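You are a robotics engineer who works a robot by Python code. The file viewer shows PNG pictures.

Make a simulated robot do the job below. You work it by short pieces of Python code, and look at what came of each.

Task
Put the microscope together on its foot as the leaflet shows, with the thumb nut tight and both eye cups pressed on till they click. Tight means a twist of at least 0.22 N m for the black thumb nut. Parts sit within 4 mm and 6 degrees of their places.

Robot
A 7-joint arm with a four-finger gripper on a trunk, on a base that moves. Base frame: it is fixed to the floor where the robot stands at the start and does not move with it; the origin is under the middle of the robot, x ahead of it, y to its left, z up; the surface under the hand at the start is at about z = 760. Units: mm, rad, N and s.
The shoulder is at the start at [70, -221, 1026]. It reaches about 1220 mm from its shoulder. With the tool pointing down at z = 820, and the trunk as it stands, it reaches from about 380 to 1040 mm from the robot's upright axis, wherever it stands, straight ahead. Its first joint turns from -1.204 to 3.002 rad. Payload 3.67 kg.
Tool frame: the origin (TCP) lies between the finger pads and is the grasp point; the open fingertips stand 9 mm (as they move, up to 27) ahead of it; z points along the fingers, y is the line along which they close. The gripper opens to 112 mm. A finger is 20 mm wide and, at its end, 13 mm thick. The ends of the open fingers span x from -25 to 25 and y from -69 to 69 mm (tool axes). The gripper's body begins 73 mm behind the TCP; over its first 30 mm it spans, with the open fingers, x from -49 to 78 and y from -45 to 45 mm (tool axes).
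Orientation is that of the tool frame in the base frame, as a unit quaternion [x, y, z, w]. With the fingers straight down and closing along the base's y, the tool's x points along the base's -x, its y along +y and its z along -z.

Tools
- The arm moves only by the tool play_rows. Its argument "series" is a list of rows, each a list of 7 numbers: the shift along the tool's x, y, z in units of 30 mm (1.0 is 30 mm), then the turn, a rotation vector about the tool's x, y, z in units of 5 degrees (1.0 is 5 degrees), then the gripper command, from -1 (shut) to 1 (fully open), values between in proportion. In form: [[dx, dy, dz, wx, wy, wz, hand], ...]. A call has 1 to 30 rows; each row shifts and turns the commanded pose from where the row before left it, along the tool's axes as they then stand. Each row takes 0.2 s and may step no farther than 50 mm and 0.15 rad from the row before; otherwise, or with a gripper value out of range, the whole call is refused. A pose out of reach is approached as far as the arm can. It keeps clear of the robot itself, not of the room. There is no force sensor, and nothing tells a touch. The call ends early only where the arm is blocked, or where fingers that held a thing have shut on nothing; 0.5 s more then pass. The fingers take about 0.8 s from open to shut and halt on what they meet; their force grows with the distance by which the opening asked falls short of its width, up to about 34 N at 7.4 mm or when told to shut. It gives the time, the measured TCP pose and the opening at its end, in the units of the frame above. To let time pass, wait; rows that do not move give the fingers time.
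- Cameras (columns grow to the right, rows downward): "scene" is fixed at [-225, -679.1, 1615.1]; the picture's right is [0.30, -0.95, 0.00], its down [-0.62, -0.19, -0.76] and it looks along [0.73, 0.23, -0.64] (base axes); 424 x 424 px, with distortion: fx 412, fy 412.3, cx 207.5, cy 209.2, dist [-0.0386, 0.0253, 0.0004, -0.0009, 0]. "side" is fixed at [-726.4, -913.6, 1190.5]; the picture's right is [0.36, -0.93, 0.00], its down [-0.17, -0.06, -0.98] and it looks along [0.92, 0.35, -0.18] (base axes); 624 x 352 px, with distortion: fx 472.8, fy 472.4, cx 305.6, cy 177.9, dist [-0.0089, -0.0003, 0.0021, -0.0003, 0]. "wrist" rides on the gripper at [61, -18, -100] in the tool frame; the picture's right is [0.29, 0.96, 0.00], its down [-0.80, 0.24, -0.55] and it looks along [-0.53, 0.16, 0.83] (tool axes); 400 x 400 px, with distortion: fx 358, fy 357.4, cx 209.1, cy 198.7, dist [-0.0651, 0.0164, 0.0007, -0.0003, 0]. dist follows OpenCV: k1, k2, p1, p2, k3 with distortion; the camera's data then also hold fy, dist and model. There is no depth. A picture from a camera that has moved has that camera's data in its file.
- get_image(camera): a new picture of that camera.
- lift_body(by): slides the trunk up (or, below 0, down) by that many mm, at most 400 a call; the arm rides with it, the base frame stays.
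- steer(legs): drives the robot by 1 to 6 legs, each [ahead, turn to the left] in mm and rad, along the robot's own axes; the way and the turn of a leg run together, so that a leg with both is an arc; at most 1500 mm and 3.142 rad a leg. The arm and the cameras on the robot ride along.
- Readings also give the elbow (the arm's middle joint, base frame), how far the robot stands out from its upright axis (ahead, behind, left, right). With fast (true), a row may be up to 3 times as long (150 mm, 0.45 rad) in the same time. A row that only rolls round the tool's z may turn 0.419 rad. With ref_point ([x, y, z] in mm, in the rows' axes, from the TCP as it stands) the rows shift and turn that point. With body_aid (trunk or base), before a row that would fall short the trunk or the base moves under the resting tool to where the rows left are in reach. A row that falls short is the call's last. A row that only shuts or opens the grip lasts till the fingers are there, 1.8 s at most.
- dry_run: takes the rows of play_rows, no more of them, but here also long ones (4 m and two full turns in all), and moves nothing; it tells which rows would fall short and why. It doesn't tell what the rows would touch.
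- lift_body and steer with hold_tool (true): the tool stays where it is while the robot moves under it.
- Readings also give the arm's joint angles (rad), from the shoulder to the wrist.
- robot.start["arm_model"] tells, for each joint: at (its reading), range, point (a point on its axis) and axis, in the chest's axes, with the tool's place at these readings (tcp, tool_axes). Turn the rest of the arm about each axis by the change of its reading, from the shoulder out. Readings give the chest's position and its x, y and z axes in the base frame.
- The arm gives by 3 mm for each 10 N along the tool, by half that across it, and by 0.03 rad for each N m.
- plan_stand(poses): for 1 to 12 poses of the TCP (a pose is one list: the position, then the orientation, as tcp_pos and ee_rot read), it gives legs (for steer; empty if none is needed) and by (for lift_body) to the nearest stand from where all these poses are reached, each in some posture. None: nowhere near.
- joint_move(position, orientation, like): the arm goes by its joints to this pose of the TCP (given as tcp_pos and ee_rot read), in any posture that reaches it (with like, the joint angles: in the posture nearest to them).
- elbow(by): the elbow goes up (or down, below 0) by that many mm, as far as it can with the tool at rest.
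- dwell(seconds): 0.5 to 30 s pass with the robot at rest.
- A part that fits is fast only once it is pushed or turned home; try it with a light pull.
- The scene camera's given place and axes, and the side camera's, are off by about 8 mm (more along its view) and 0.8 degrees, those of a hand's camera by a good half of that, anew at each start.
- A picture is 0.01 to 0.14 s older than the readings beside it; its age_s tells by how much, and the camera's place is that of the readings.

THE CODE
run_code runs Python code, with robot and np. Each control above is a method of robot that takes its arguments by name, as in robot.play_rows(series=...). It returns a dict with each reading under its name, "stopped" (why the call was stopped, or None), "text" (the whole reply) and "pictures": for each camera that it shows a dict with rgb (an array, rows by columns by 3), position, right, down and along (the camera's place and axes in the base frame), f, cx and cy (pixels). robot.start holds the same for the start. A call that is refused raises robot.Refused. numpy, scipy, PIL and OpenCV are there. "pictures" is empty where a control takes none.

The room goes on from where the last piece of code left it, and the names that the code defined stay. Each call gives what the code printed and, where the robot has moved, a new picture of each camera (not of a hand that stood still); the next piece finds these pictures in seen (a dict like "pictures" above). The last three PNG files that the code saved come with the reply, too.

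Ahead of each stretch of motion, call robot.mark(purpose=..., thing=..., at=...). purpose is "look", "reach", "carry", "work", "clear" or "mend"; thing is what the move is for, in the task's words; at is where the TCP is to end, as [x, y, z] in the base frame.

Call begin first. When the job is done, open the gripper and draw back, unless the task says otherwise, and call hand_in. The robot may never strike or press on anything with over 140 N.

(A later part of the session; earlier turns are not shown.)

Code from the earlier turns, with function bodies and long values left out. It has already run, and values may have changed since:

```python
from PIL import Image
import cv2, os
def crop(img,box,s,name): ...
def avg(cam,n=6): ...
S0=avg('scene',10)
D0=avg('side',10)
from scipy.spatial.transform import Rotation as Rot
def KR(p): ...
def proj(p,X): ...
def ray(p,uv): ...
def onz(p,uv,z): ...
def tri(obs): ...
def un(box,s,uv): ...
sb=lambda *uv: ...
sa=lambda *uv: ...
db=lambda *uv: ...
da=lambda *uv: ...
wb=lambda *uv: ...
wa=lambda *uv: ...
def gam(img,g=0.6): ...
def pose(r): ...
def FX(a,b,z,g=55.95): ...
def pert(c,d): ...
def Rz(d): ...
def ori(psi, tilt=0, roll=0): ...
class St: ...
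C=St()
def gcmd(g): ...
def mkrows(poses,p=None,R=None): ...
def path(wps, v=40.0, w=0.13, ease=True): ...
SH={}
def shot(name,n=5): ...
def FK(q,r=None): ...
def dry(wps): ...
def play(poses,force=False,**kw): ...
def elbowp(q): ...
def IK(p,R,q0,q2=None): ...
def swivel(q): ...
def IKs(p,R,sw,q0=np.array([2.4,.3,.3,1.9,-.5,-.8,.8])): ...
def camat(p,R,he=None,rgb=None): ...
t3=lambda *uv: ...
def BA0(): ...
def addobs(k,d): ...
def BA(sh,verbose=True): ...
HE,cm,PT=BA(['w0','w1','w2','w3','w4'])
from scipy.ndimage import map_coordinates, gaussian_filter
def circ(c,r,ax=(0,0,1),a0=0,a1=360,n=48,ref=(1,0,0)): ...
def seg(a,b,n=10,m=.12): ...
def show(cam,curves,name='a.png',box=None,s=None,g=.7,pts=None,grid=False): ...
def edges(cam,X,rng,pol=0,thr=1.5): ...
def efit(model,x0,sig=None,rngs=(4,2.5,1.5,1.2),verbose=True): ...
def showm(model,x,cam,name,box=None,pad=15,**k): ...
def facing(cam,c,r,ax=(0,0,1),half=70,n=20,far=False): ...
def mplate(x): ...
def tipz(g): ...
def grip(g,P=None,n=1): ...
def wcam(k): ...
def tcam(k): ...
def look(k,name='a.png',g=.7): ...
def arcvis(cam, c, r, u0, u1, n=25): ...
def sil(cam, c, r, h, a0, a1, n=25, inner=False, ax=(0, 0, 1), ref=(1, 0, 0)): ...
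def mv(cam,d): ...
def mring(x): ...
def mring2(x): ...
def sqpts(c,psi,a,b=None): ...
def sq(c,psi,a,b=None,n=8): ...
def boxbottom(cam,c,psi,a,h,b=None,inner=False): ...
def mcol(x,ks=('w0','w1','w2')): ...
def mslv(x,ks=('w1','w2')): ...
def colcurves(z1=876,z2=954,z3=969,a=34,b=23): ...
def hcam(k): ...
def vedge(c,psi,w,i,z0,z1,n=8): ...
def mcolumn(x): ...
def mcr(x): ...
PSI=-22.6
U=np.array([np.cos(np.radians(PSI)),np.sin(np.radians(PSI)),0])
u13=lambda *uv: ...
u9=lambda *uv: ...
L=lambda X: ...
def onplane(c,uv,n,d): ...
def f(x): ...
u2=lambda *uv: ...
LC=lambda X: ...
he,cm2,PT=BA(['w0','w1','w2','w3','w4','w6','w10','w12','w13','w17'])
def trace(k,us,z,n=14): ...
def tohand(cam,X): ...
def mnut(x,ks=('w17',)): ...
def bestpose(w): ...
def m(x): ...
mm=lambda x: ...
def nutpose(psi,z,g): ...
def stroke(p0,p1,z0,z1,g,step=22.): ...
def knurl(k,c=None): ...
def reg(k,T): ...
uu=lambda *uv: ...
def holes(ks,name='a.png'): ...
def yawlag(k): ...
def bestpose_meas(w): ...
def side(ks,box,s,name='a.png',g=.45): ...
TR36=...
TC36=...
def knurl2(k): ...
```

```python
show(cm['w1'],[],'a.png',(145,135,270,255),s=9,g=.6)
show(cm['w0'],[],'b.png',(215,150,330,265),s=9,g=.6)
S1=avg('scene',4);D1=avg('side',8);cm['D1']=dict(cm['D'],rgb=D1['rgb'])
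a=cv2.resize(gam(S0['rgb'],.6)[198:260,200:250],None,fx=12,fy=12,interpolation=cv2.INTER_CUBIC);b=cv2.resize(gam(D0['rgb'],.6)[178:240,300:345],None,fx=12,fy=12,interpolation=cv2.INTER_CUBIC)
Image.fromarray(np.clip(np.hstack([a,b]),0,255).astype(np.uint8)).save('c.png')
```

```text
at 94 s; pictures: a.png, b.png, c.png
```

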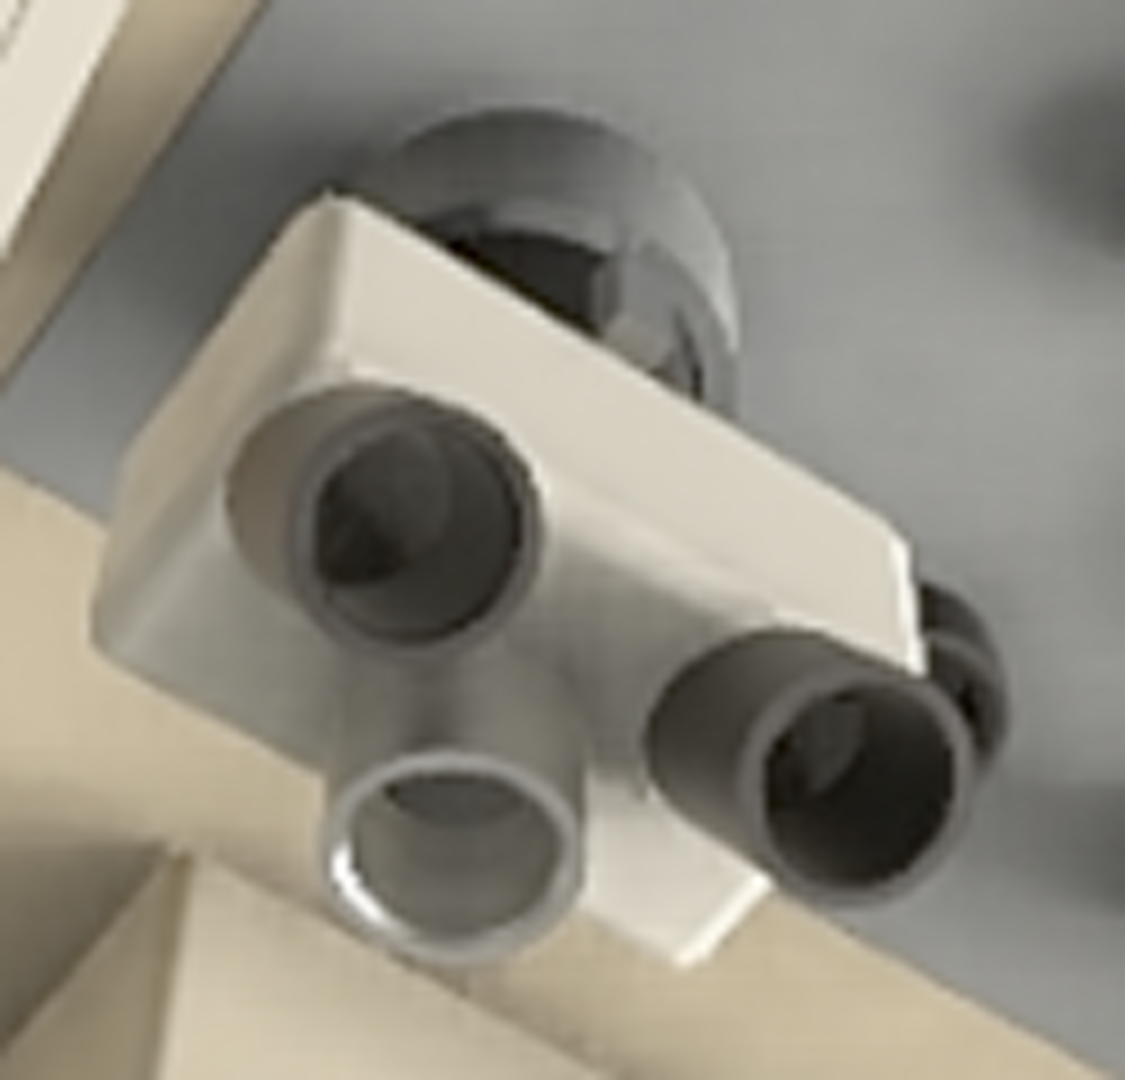

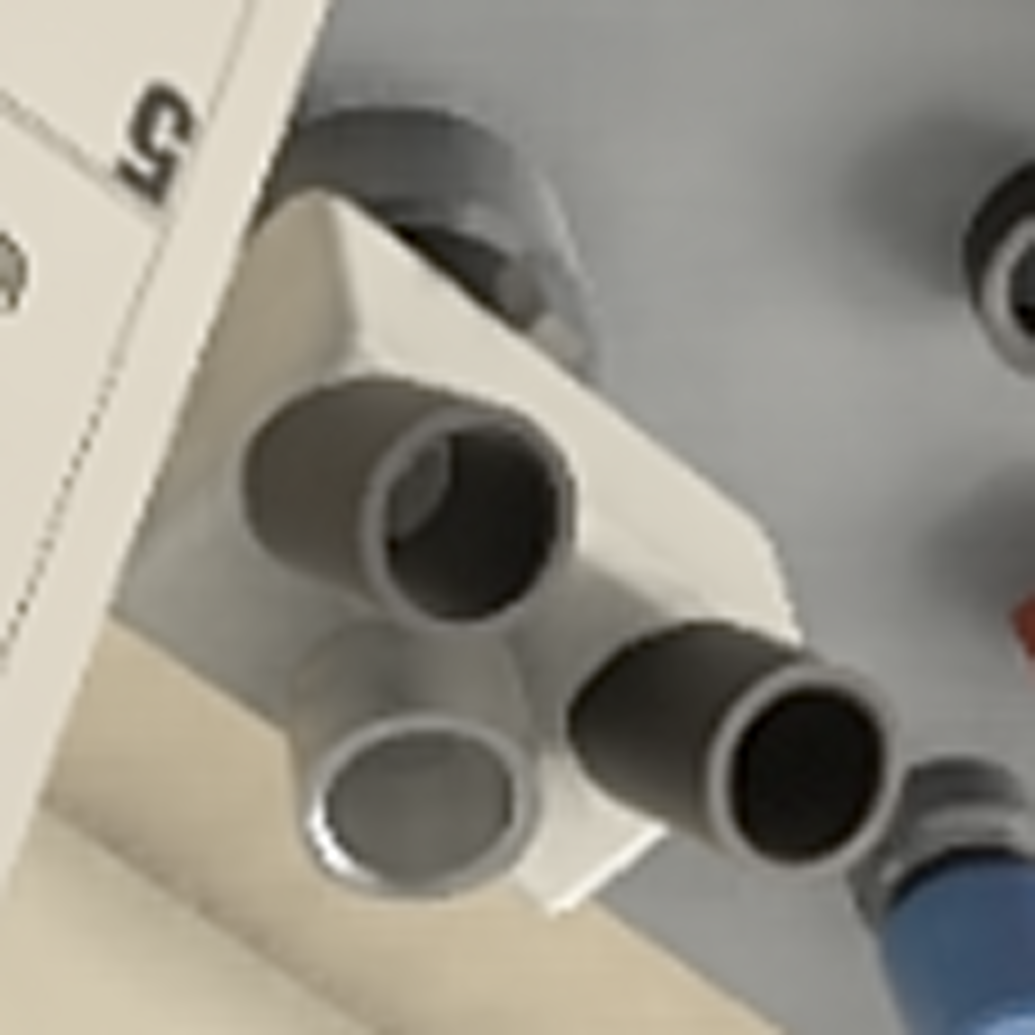

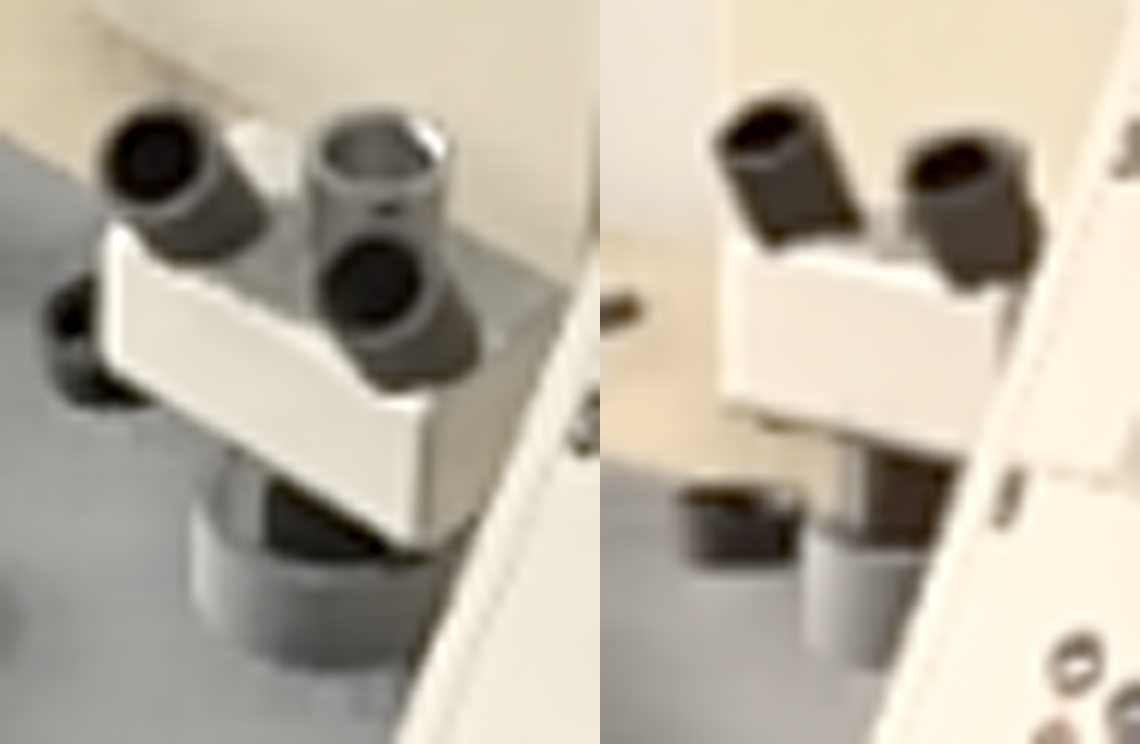

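```python
cm['S']['rgb']=S0['rgb'];cm['D']['rgb']=D0['rgb']
ua=lambda *uv:un((145,135),9,uv);ub=lambda *uv:un((215,150),9,uv);us=lambda *uv:un((200,198),12,uv);ud=lambda *uv:un((300,178),12,(uv[0]-600,uv[1]))
H0=np.array([612,-470,0]);LH=lambda X:Rz(23.7)@(X-H0)
for n,o in dict(frontRbot=[('w1',ua(335,190)),('w0',ub(322,188)),('S',us(420,550))],frontRtop=[('w1',ua(335,365)),('w0',ub(360,360)),('S',us(425,398))],
  frontLbot=[('w1',ua(900,530)),('w0',ub(765,530)),('S',us(103,355)),('D',ud(722,398))],backLtop=[('w1',ua(683,968)),('w0',ub(555,915)),('S',us(250,118)),('w2',t3(143,755))],
  backRtop=[('w1',ua(92,640)),('S',us(565,290))],photo=[('w1',ua(455,855)),('w0',ub(420,803)),('S',us(378,150))],tubeL=[('w1',ua(858,787)),('w0',ub(806,772)),('S',us(157,157))],tubeR=[('w1',ua(418,535)),('w0',ub(470,522)),('S',us(373,282))]).items():
    X,e=tri([(cm[k],u) for k,u in o]);print(n,LH(X),np.abs(e).max().round(1))
def mtubes(x,cs):
    # x: cx,cy,psi, photo u,z,ri,ro, eye u,v,z,tilt,ri,ro
    R=Rz(x[2]);o=np.array([x[0],x[1],0]);ax=R@[-np.sin(np.radians(x[10])),0,np.cos(np.radians(x[10]))];out=[]
    for c in cs:
        out+=[(c,circ(o+R@[x[3],0,x[4]],x[5],n=30))]
        out+=[(c,circ(o+R@[x[7],s*x[8],x[9]],x[11],ax,n=30),-1) for s in(1,-1)]
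        out+=[(c,facing(c,o+R@[x[7],x[8],x[9]],x[12],ax,far=True)),(c,facing(c,o+R@[x[3],0,x[4]],x[6],far=True))]
    return out
mt=lambda x:mtubes(x,[cm['w0'],cm['w1']])
HT=efit(mt,[612,-470,-23.7,11,891,12.5,15.5,-29.5,32.5,896,30,12,15],sig=[.1,3,3,3,1,3,3,3,3,3,9,3,3],rngs=(2,1.5,1))
def mhold(x): return [(cm[k],circ([x[0],x[1],z],x[2],a0=a0,a1=a1,n=14)) for k,z,a0,a1 in(('w1',762.5,130,235),('w0',762.5,165,250),('S',762.5,130,230),('w2',762.5,60,125),('w2',x[3],60,120))]
HH=efit(mhold,[612,-470,33,793],rngs=(4,3,1.5));showm(mhold,HH,cm['w2'],'a.png',(10,115,110,260),s=7)
print('leaflet',LH(PT['leafTL']),LH(PT['leafBL']),'box',LH(PT['boxTL']),LH(PT['boxTR']))
```

```text
frontRbot [-26.86 -47.62 825.04] 0.4
frontRtop [-25.8  -44.16 867.05] 0.3
frontLbot [-28.21  47.31 824.84] 0.6
backLtop [ 26.51  48.44 866.51] 0.9
backRtop [ 22.22 -48.81 873.02] 0.5
photo [ 10.74  -0.27 892.74] 0.4
tubeL [-29.69  31.69 897.69] 0.3
tubeR [-28.69 -31.78 897.05] 0.4
fit [ 612.   -470.1   -22.94   11.18  891.99   13.27   13.24  -29.63   31.81  898.31   30.43   12.57   15.37] sd [0.1  0.18 0.13 0.29 0.32 0.07 0.12 0.23 0.07 0.29 0.9  0.05 0.11] n 238 mad 0.14
fit [ 612.73 -469.94   32.51  792.76] sd [0.22 0.2  0.19 0.34] n 62 mad 0.11
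a.png box (10, 115, 110, 260) s 7
leaflet [  13.41  -91.68 1024.63] [-136.3   -93.83  767.13] box [125.18 198.13 913.09] [122.24  15.84 913.01]
at 94 s; pictures: a.png
```

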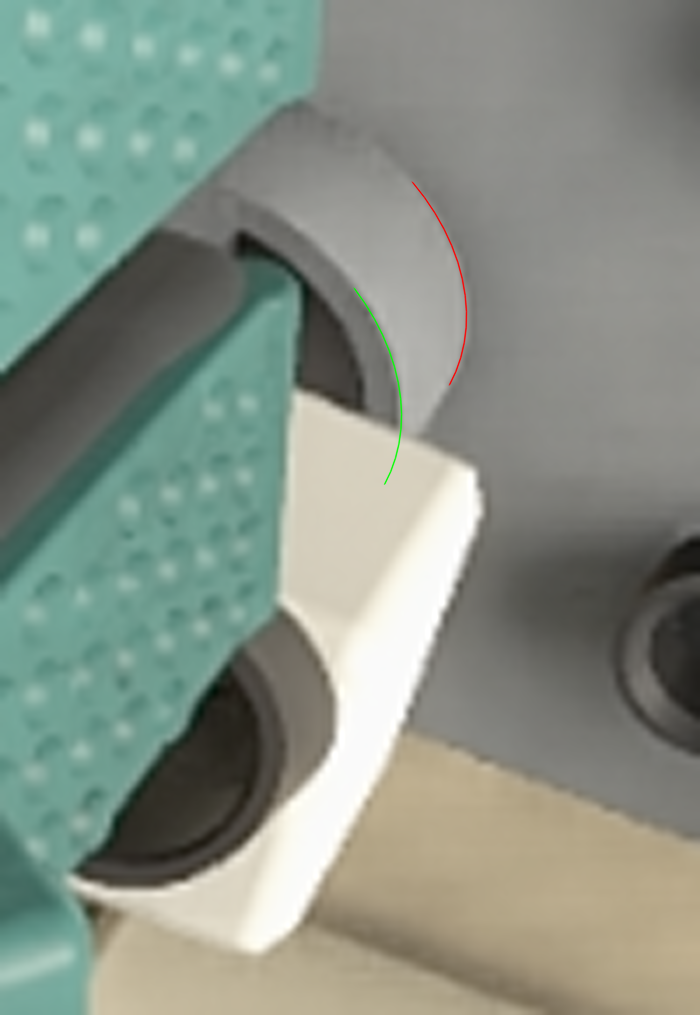

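```python
hc=hcam('w3');print([onplane(hc,t3(*u),[1,0,0],x) for u,x in(((100,362),-24.8),((1010,1020),24.8),((1115,915),5),((1157,978),5),((20,392),-24.8),((150,738),-24.8))])
a=C.p.copy()
robot.mark(purpose='clear',thing='thumb nut',at=(a+[0,0,32]).tolist())
P=grip(58);C.g=58.
full=P+path([(a+[0,0,32],),([730,-110,1015],ori(8),90),([610,-420,975],ori(-23),112)],v=44,w=.14)
robot.mark(purpose='reach',thing='head',at=[623,-475,864])
r=play(full);print(r['elbow']);look('w43','a.png')
```

```text
[array([-24.8 , -48.15,  27.88]), array([24.8 , 48.08, 26.28]), array([ 5.  , 48.46, 27.62]), array([ 5.  , 50.09, 34.66]), array([-24.8 , -50.41,  34.57]), array([-24.8 , -32.34,  61.15])]
Traceback (most recent call last):
  File "code59", line 8, in <module>
    r=play(full);print(r['elbow']);look('w43','a.png')
  File "code7", line 20, in play
    r=_play(poses,**kw)
  File "code6", line 38, in play
    r=robot.play_rows(series=mkrows(ch),**kw)
Refused: row 5 steps farther than a row can; nothing moved
at 94 s; pictures: scene, wrist, side
```

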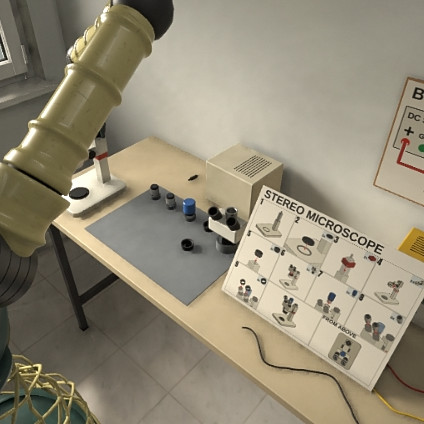

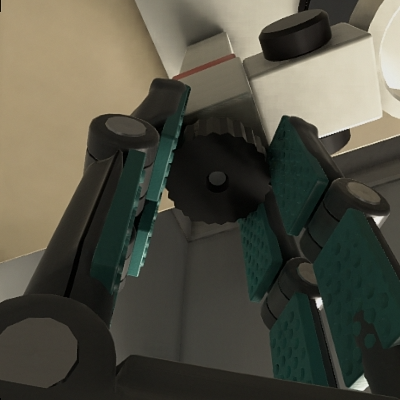

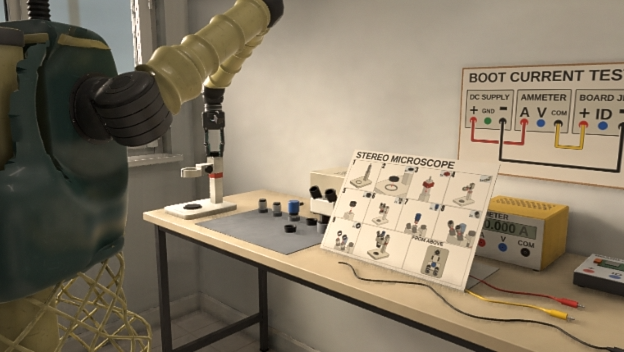

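```python
_path=path
def path(wps,v=40.,w=.13,ease=True):
    for i in range(12):
        P=_path(wps,v,w,ease);rw=np.array(mkrows(P))
        if np.linalg.norm(rw[:,:3],axis=1).max()*30<49.5 and np.linalg.norm(rw[:,3:6],axis=1).max()*np.radians(5)<.149:return P
        v*=.95;w*=.97
full=P+path([(a+[0,0,32],),([730,-110,1015],ori(8),90),([610,-420,975],ori(-23),112)],v=44,w=.14)
robot.mark(purpose='reach',thing='head',at=[615,-471,863])
r=play(full);print(r['elbow']);look('w43','a.png')
```

```text
t 98.8 tcp [ 610.2 -421.6  974.4] err [ 0.2 -1.6 -0.6] rot err(deg,base) [ 0.22 -0.05  0.04] gap 112.1 q [2.704, 0.846, 0.141, 2.063, -1.091, -0.963, 0.956]
[251.4, -607.2, 1454.1]
w43 cam in tool(read) [ 60.82 -15.68 -98.41] (cmd) [ 59.92 -17.51 -97.8 ]
at 99 s; pictures: scene, wrist, side, a.png
```

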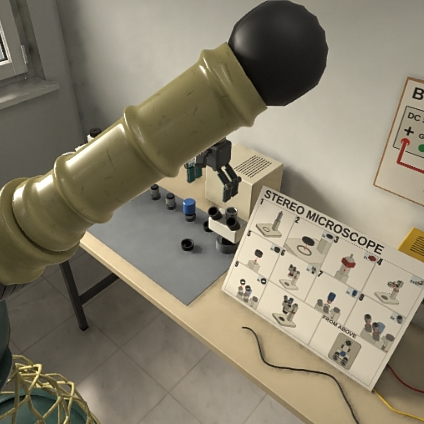

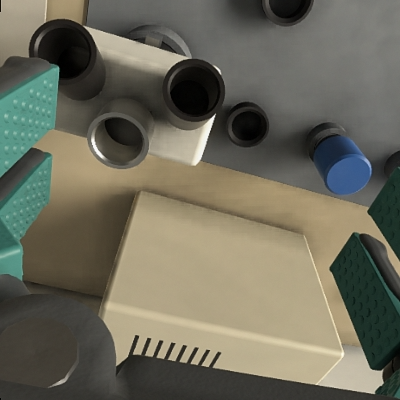

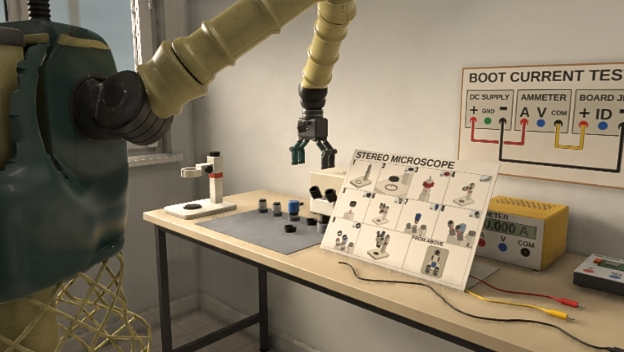

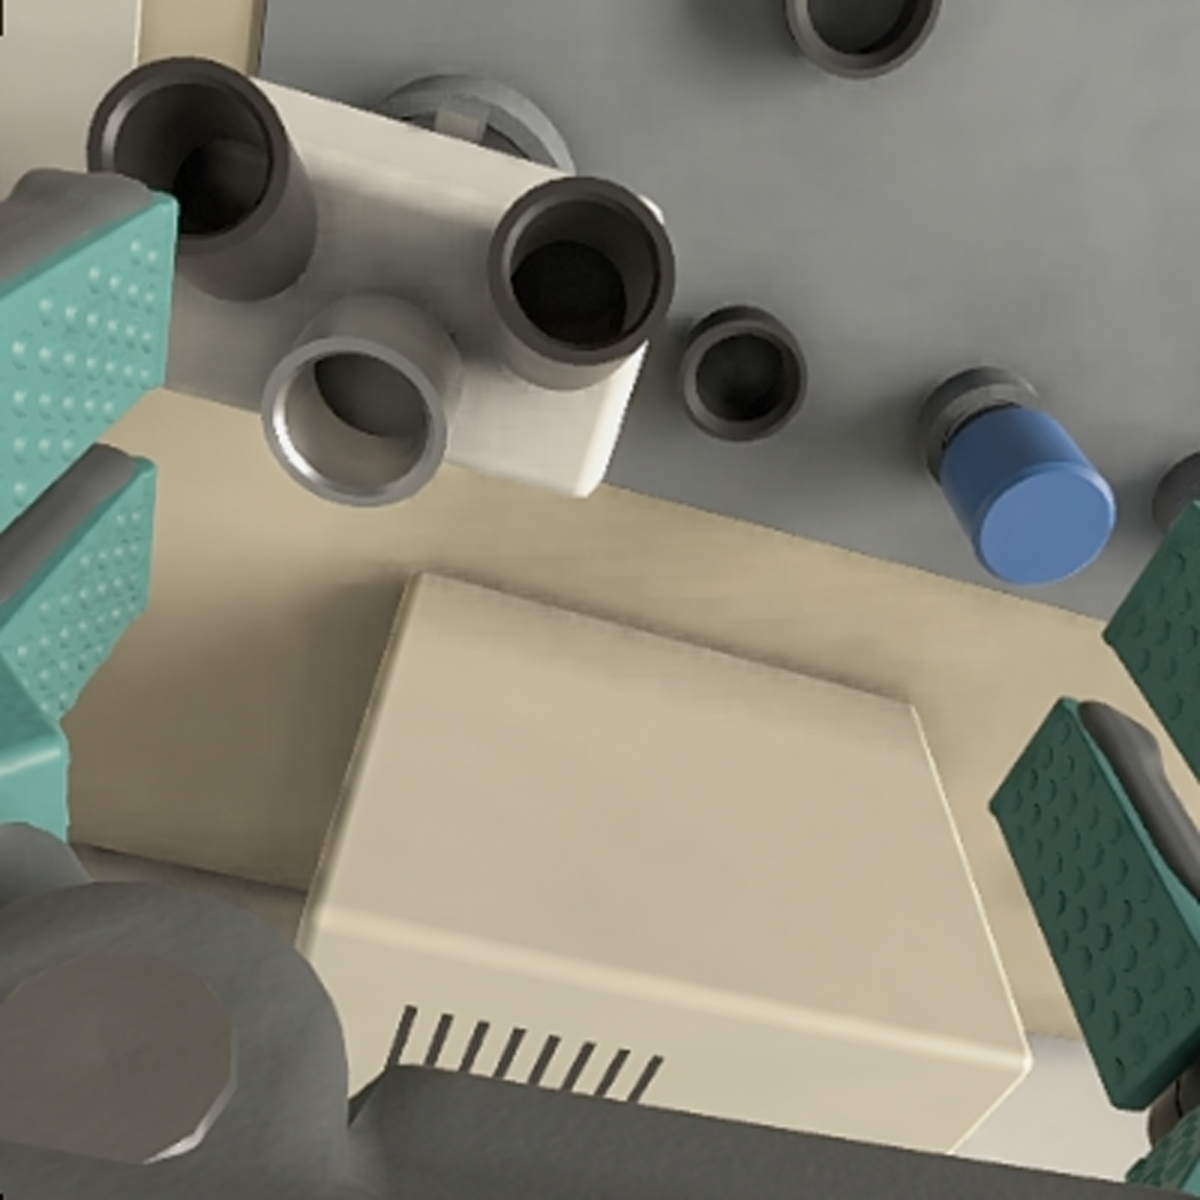

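```python
def headcurves(c,o,R,g,skipR=False,body=True):
    # g: photo u,z,ro,ri, eye u,v,z,tilt,ro,ri
    ax=R@[-np.sin(np.radians(g[7])),0,np.cos(np.radians(g[7]))];up=R[:,2];out=[]
    pc=o+R@[g[0],0,g[1]]
    out+=[(c,facing(c,pc,g[2],up,half=80,far=True)),(c,facing(c,pc,g[3],up,half=70))]
    for s in(1,-1):
        e=o+R@[g[4],s*g[5],g[6]]
        out+=[(c,facing(c,e,g[8],ax,half=85,far=True),-1),(c,facing(c,e,g[9],ax,half=80),-1)]
    return out
def mt(x):
    cs=[mv(cm['w0'],x[13:16]),mv(cm['w1'],x[16:19]),cm['w43']]
    return [m for c in cs for m in headcurves(c,np.array([x[0],x[1],0]),Rz(x[2]),x[3:13])]
HT=efit(mt,np.r_[612.3,-470,-23,11,892,16,12.5,-29.8,31.8,898.3,30,15.4,12,np.zeros(6)],sig=[.01,3,3,3,1,3,3,3,3,3,1,3,3]+[.5]*6,rngs=(3,2,1.5,1));showm(mt,HT,cm['w43'],'a.png',(20,10,240,180),s=5)
LH=lambda X:Rz(-HT[2])@(X-np.r_[HT[:2],0])
c=cm['w43']
print('back edge',[LH(onz(c,t3(*u),866)) for u in[(165,388),(450,463),(583,497)]],'left edge',[LH(onz(c,t3(*u),864.5)) for u in[(646,348),(603,480)]],'front bottom',[LH(onz(c,t3(*u),826)) for u in[(262,78),(560,172)]])
print('key',[LH(onplane(c,t3(*u),Rz(HT[2])[:,0],Rz(HT[2])[:,0]@np.r_[HT[:2],0]-31)) for u in[(440,110),(487,122),(435,130),(481,145)]])
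```

```text
fit [ 612.3  -470.43  -22.93   10.16  893.75   16.34   14.14  -30.43   31.73  898.55   29.36   15.1    12.59   -0.01    0.04    0.07   -0.38   -0.05   -0.15] sd [0.01 0.09 0.06 0.23 0.53 0.14 0.13 0.16 0.08 0.46 0.64 0.1  0.07 0.28 0.32 0.38 0.36 0.2  0.4 ] n 299 mad 0.2
a.png box (20, 10, 240, 180) s 5
back edge [array([ 27.24, -43.15, 866.  ]), array([ 27.24,  16.92, 866.  ]), array([ 26.93,  46.19, 866.  ])] left edge [array([ -8.72,  49.31, 864.5 ]), array([ 22.45,  49.36, 864.5 ])] front bottom [array([-29.11, -41.45, 826.  ]), array([-28.27,  23.95, 826.  ])]
key [array([-31.  ,  -5.25, 814.14]), array([-31.  ,   5.24, 811.6 ]), array([-31.  ,  -3.08, 835.01]), array([-31.  ,   6.81, 835.94])]
at 99 s; pictures: a.png
```

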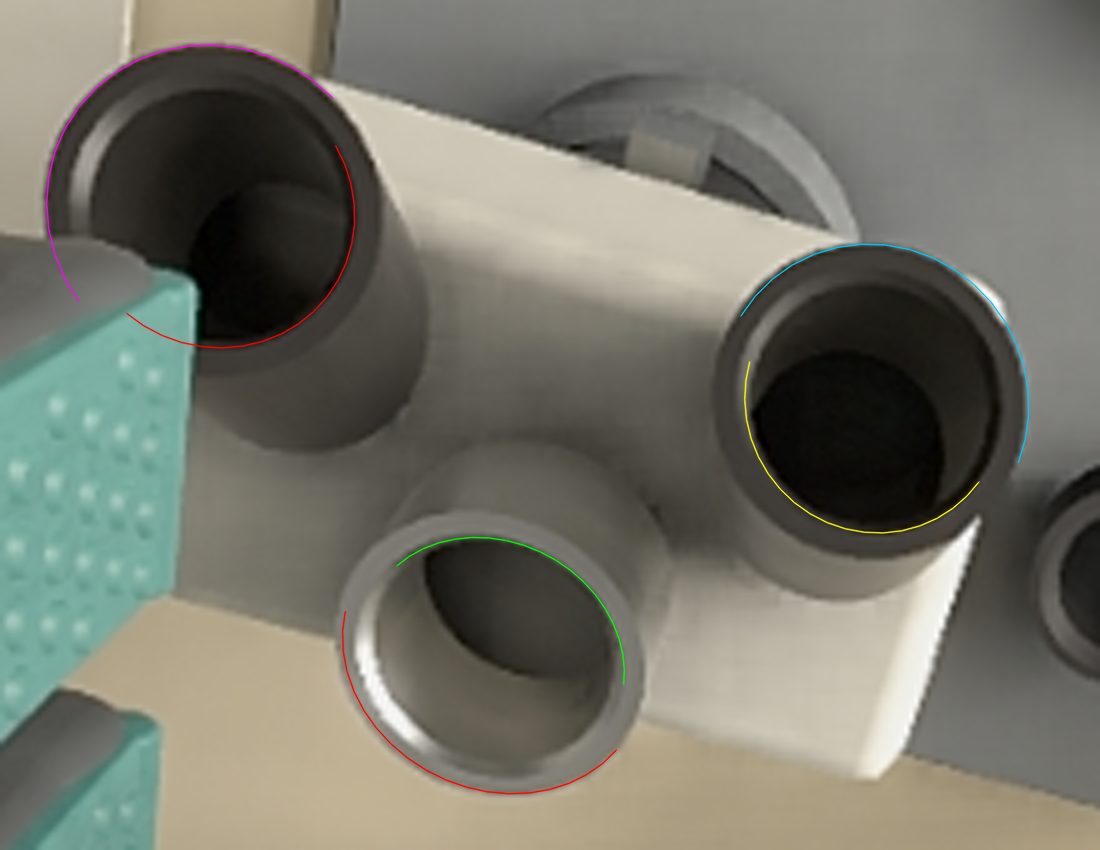

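```python
HC=np.array([611.9,-470.2,0]);tp=HC+3*U+[0,0,863]
robot.mark(purpose='reach',thing='head',at=tp.tolist())
P=path([(tp+[0,0,68],ori(-22.9)),(tp,)],v=28);r=play(P+grip(80,P));print(r['elbow']);look('w44','a.png')
```

```text
t 101.1 tcp [ 614.9 -471.5  863.7] err [ 0.23 -0.15  0.7 ] rot err(deg,base) [-0.02 -0.11  0.06] gap 99.7 q [2.529, 0.902, 0.094, 2.0, -1.227, -0.827, 0.939]
[289.0, -626.6, 1396.6]
w44 cam in tool(read) [ 61.53 -18.04 -98.83] (cmd) [ 61.43 -18.19 -99.4 ]
at 101 s; pictures: scene, wrist, side, a.png
```

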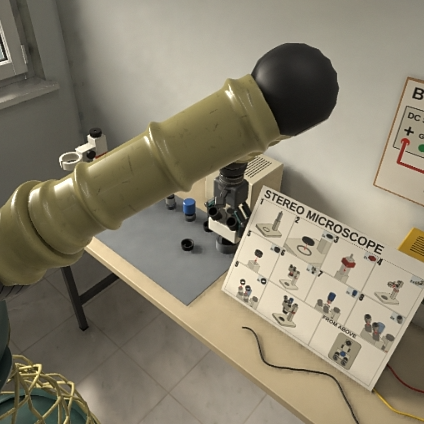

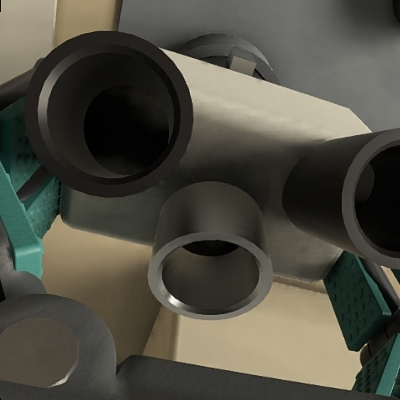

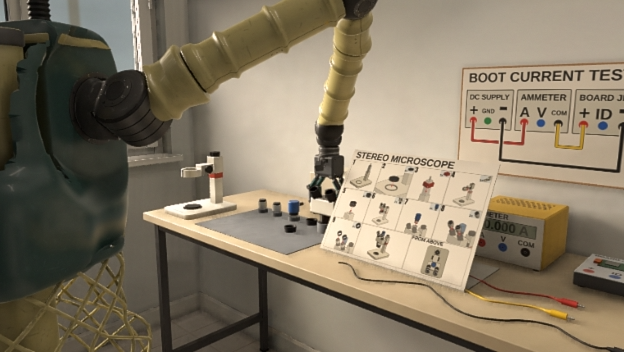

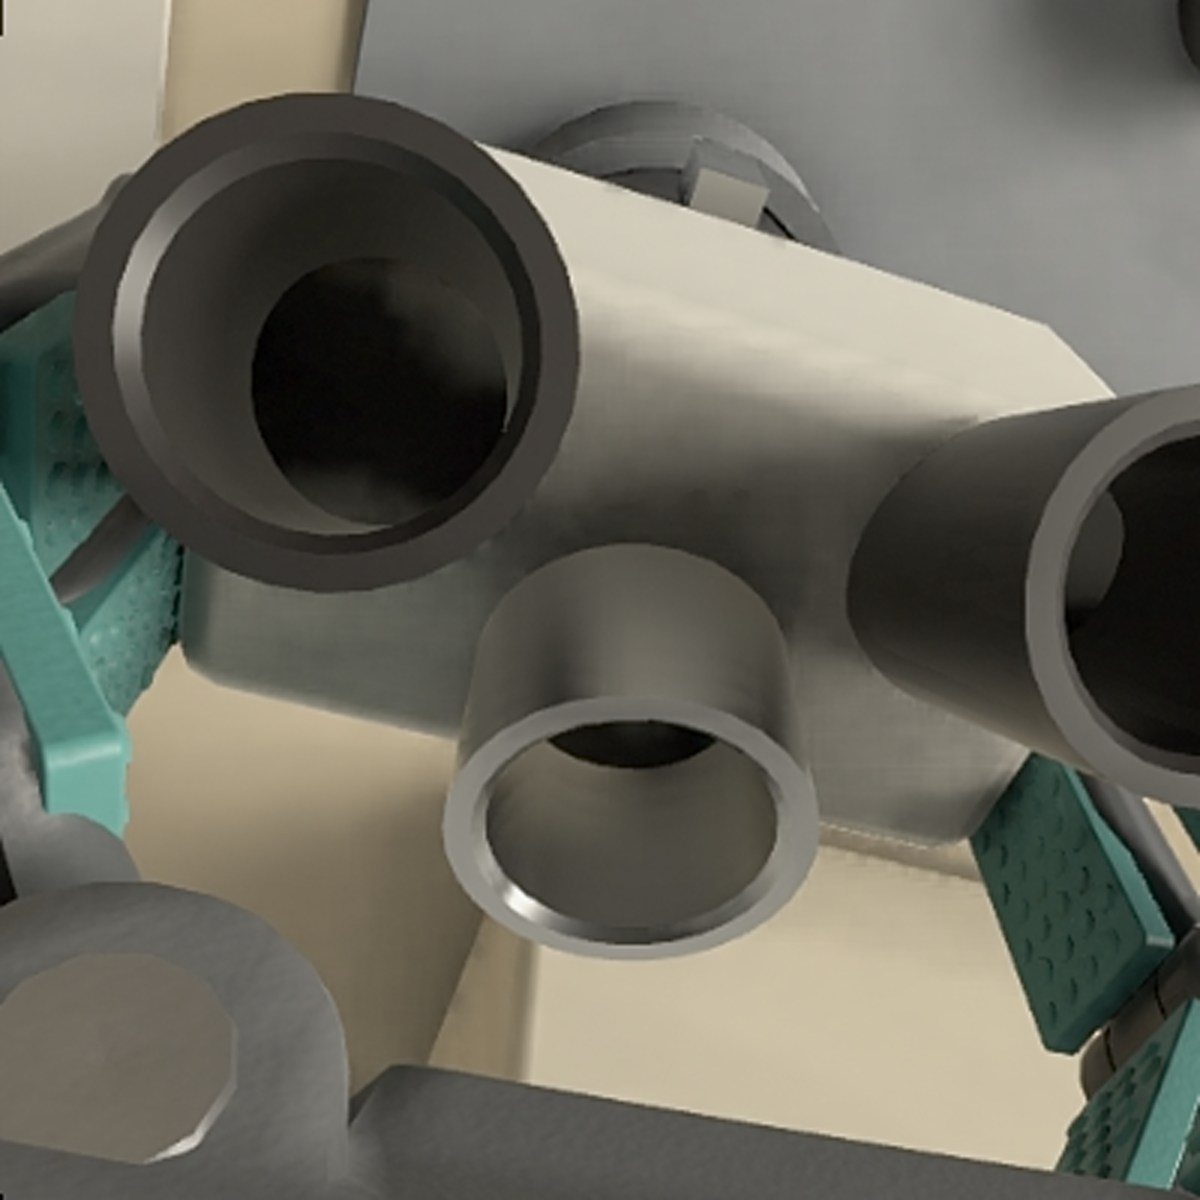

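```python
RC=np.array([773.5,26.1,0])-104.4*U;tp=RC+3*U
robot.mark(purpose='carry',thing='head',at=(tp+[0,0,956]).tolist())
a=C.p.copy()
P1=[(a+[0,0,z],C.R.copy(),80) for z in(8,24,46)]
C.p=P1[-1][0].copy();P2=path([(a+[0,0,62],),(a+[20,150,140],),(tp+[-8,-90,1040],ori(PSI)),(tp+[0,0,1030],)],v=40);C.p=a
r=play(P1+P2);look('w45','a.png')
```

```text
t 105.4 tcp [ 680.7   65.5 1030.7] err [0.81 0.43 0.7 ] rot err(deg,base) [ 0.11 -0.02 -0.24] gap 99.7 q [2.389, 0.12, 0.737, 1.796, -0.71, -0.93, 1.403]
w45 cam in tool(read) [ 60.82 -17.28 -97.71] (cmd) [ 60.27 -16.5  -98.4 ]
at 105 s; pictures: scene, wrist, side, a.png
```

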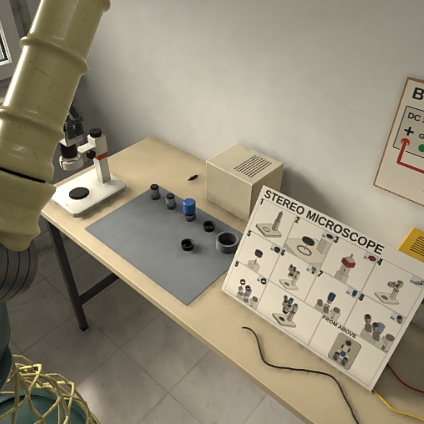

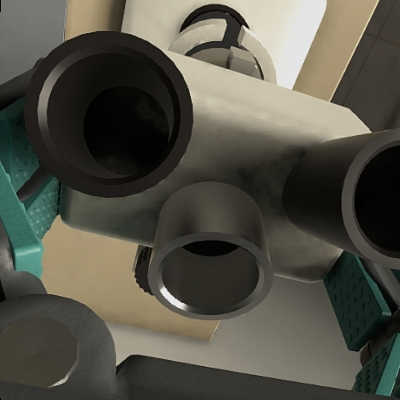

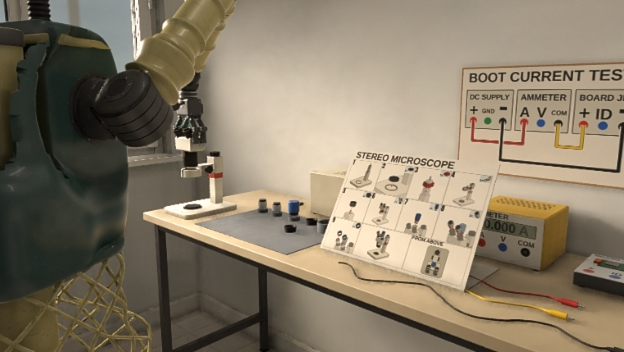

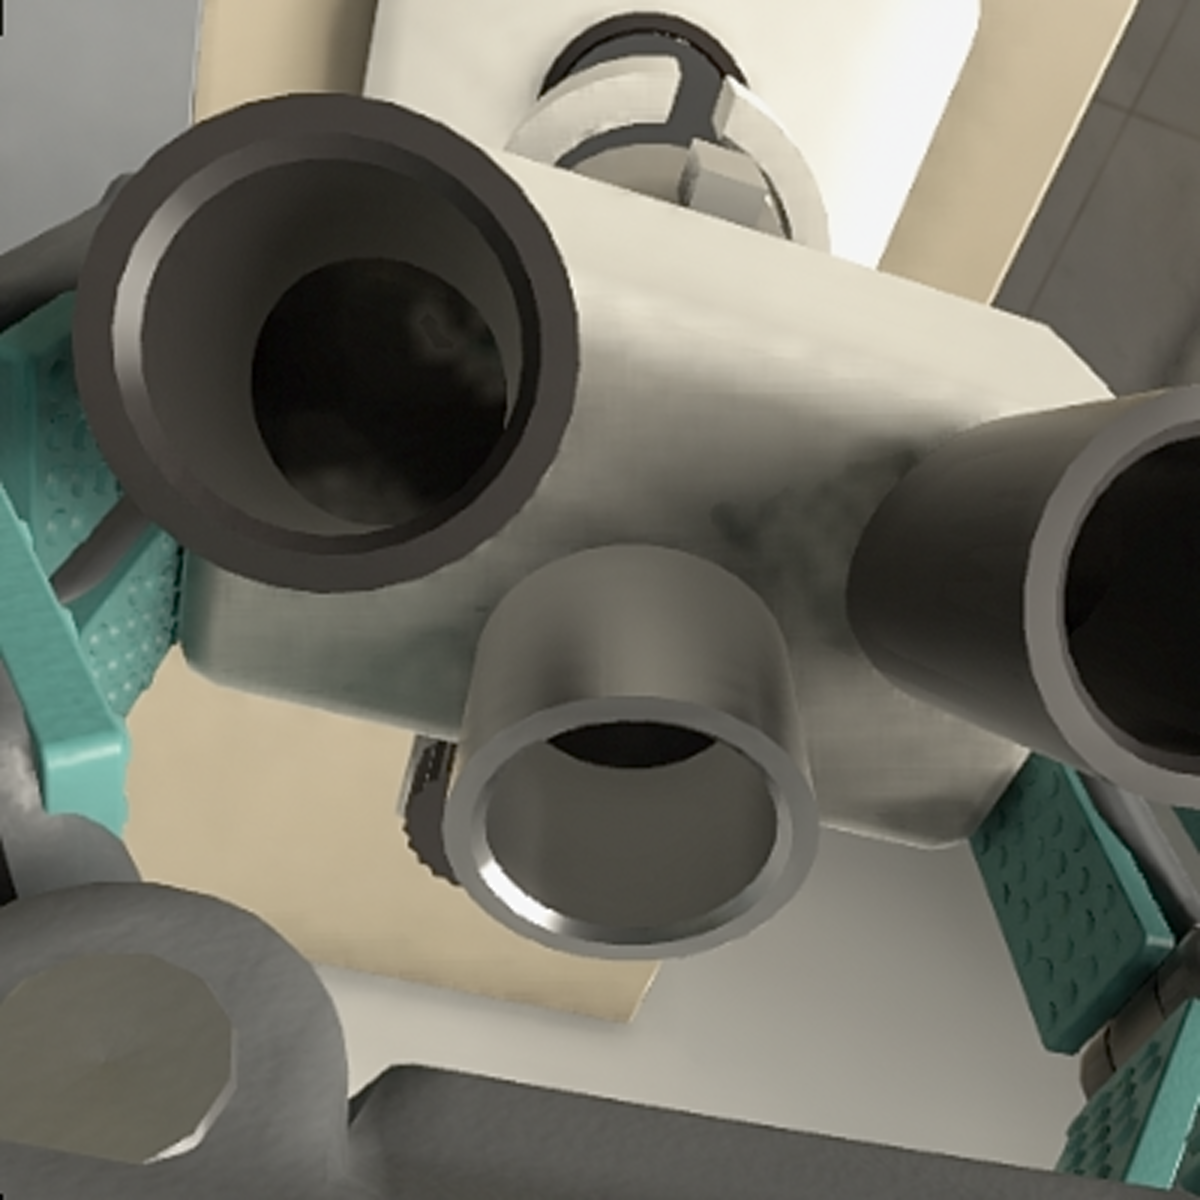

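```python
hc=hcam('w45');p45=bestpose(SH['w45'])[0];zr=917.3-p45[2]
show(hc,[circ([-3,0,zr],35.1),circ([-3,0,zr],26.4),circ([-3,0,-100],24.5)],'a.png',(160,5,285,95),s=9)
D1=avg('side',8);cm['D1']=dict(cm['D'],rgb=D1['rgb']);show(cm['D1'],[],'b.png',(165,115,235,190),s=11)
def mhin(x):
    R=Rot.from_euler('xyz',x[3:6],degrees=True).as_matrix();o=x[:3];g=x[6:]
    ax=R@[-np.sin(np.radians(30)),0,np.cos(np.radians(30))];up=R[:,2];pc=o+R@[g[0],0,g[1]]
    eR=o+R@[g[2],-g[3],g[4]];eL=o+R@[g[2],g[3],g[4]]
    T=lambda X:o+X@R.T
    return [(hc,circ(pc,g[5],up)),(hc,circ(pc,g[6],up)),(hc,circ(eR,g[7],ax)),(hc,circ(eR,g[8],ax)),(hc,circ(eL,g[7],ax,185,350,30)),(hc,circ(eL,g[8],ax,185,350,30)),
            (hc,T(seg([-27.9,-15,-42],[-27.9,45,-42]))),(hc,T(seg([27.9,-44,-2],[27.9,-17,-2]))),(hc,T(seg([27.9,30,-2],[27.9,44,-2],5)))]
HI=efit(mhin,[-3,0,4.5,0,0,0,10.9,25.7,-29.7,31.8,30.5,16.5,14.3,15.1,12.8],sig=[1,1,.5,.3,.3,.5,1,1,1,.1,1,1,1,1,1],rngs=(5,3,1.5));showm(mhin,HI,hc,'c.png',(0,0,400,400),s=2)
```

```text
fit [ -3.75  -0.32   5.06  -0.01   0.47  -0.34  10.25  26.03 -29.52  31.8   28.73  15.2   15.15  15.2   12.81] sd [0.16 0.1  0.12 0.12 0.2  0.08 0.34 0.28 0.26 0.1  0.23 0.08 0.08 0.05 0.04] n 215 mad 0.16
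c.png box (0, 0, 400, 400) s 2
at 105 s; pictures: a.png, b.png, c.png
```

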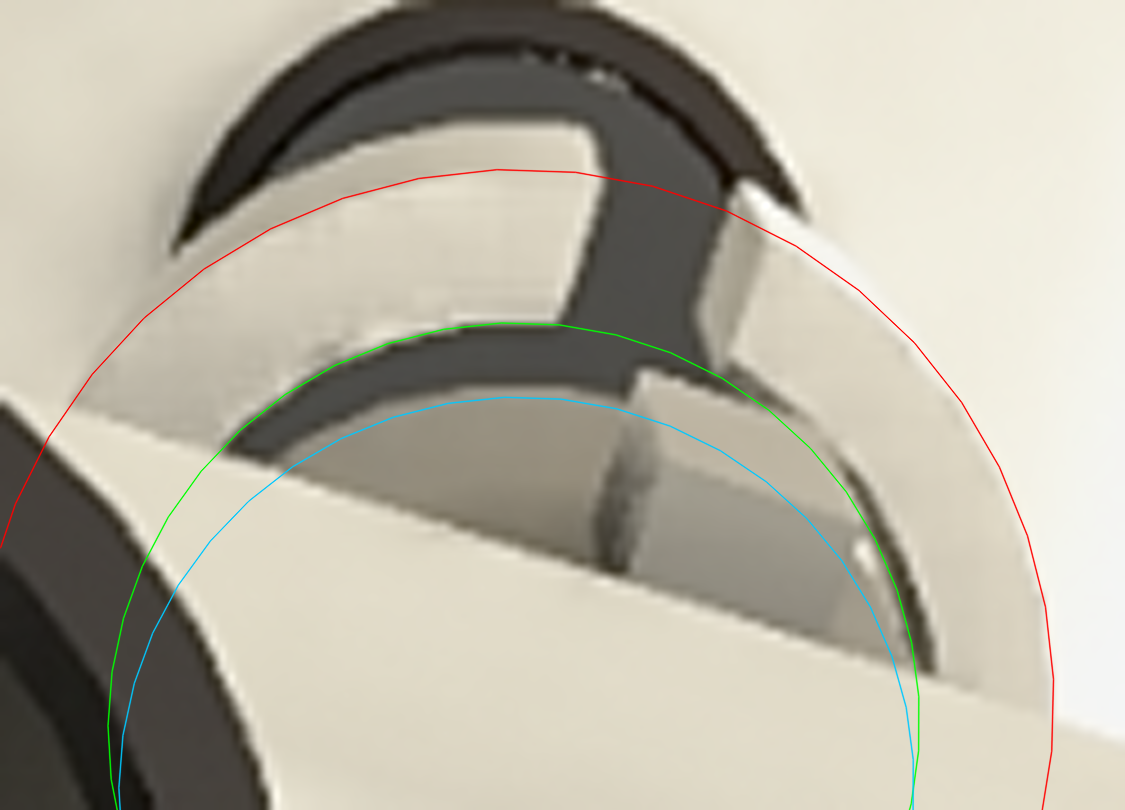

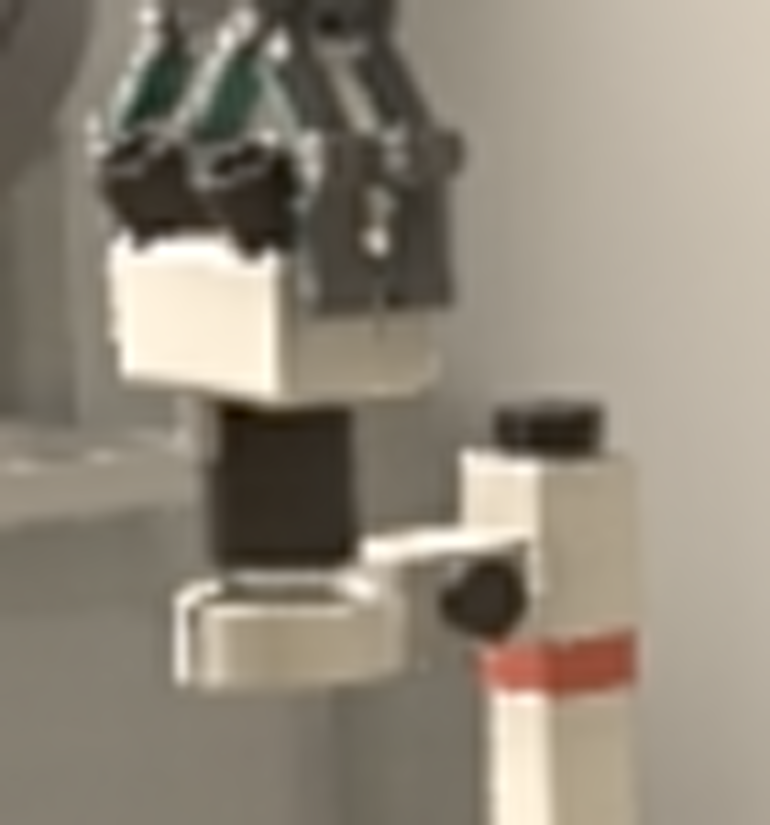

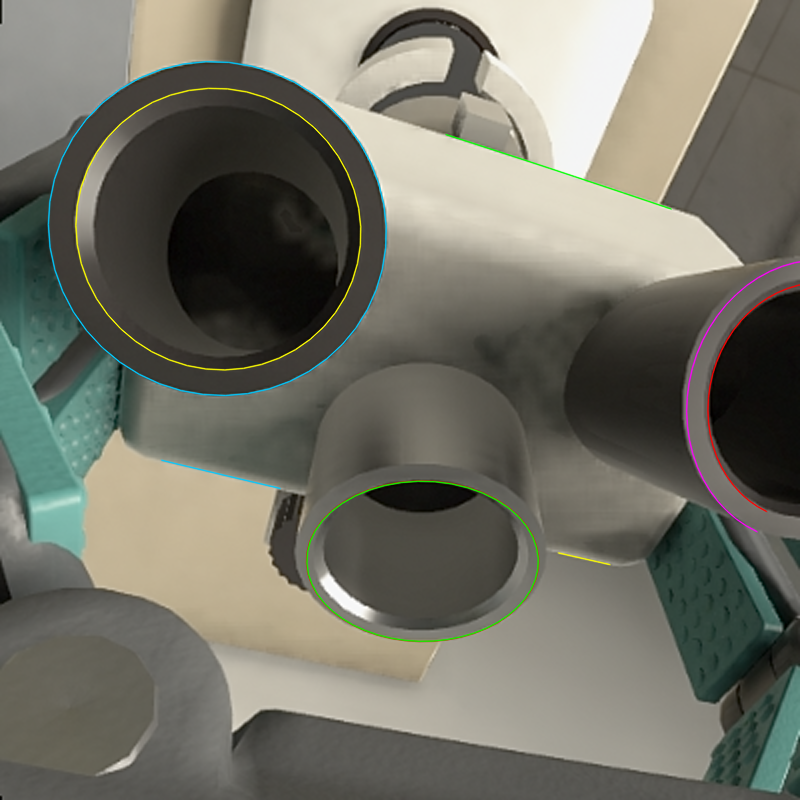

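```python
uu=lambda *uv:un((160,5),9,uv)
def m(x):
    c=np.r_[x[:2],zr];b=np.r_[x[4:6],-99]
    return [(hc,circ(c-[0,0,1.5],x[2],a0=196,a1=245,n=14),-1),(hc,circ(c-[0,0,1.5],x[2],a0=120,a1=165,n=14),-1),
            (hc,sil(hc,c,x[3],23,193,228,10),1),(hc,sil(hc,c,x[3],23,110,140,10)),(hc,sil(hc,c,x[3],23,233,250,8)),
            (hc,circ(b,x[6],a0=186,a1=236,n=14),1),(hc,circ(b,x[6],a0=124,a1=148,n=8),1)]
x=efit(m,[-4,-.5,25.4,35.3,-3.7,-.3,24.8],sig=[3,3,1,.3,3,3,1],rngs=(1.5,1.2,1));showm(m,x,hc,'a.png',(160,5,285,95),s=9);HB=x
print('slot',[onz(hc,uu(*u),zr) for u in[(603,180),(560,320),(763,232),(725,365)]])
print('key',[onz(hc,uu(*u),z) for u,z in[((640,368),-62),((820,430),-62),((660,455),-58),((855,520),-58),((630,575),-42),((833,645),-42)]])
HI=efit(mhin,[-3.7,-.3,5,0,0,-.3,10.2,26,-29.5,31.8,28.7,16.6,14.0,15.2,12.8],sig=[1,1,.5,.3,.3,.5,1,1,1,.1,1,1,1,1,1],rngs=(2.5,2,1.5));showm(mhin,HI,hc,'c.png',(130,210,290,340),s=5)
```

```text
fit [-3.13 -0.76 25.62 35.34 -1.98  0.25 26.36] sd [0.27 0.06 0.21 0.16 0.42 0.11 0.35] n 54 mad 0.19
a.png box (160, 5, 285, 95) s 9
slot [array([ -37.46,   -5.25, -113.05]), array([ -29.14,   -5.26, -113.05]), array([ -37.54,    4.86, -113.05]), array([ -29.63,    5.22, -113.05])]
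key [array([-35.93,  -4.9 , -62.  ]), array([-35.8 ,   4.05, -62.  ]), array([-33.21,  -3.21, -58.  ]), array([-33.14,   6.36, -58.  ]), array([-31.1 ,  -4.68, -42.  ]), array([-30.88,   4.46, -42.  ])]
fit [ -3.89  -0.27   4.92   0.06   0.07   0.02  11.67  23.76 -29.16  31.75  28.57  16.89  14.44  15.34  12.94] sd [0.1  0.1  0.12 0.1  0.12 0.06 0.31 0.31 0.18 0.12 0.25 0.08 0.07 0.06 0.05] n 256 mad 0.13
c.png box (130, 210, 290, 340) s 5
at 105 s; pictures: a.png, c.png
```

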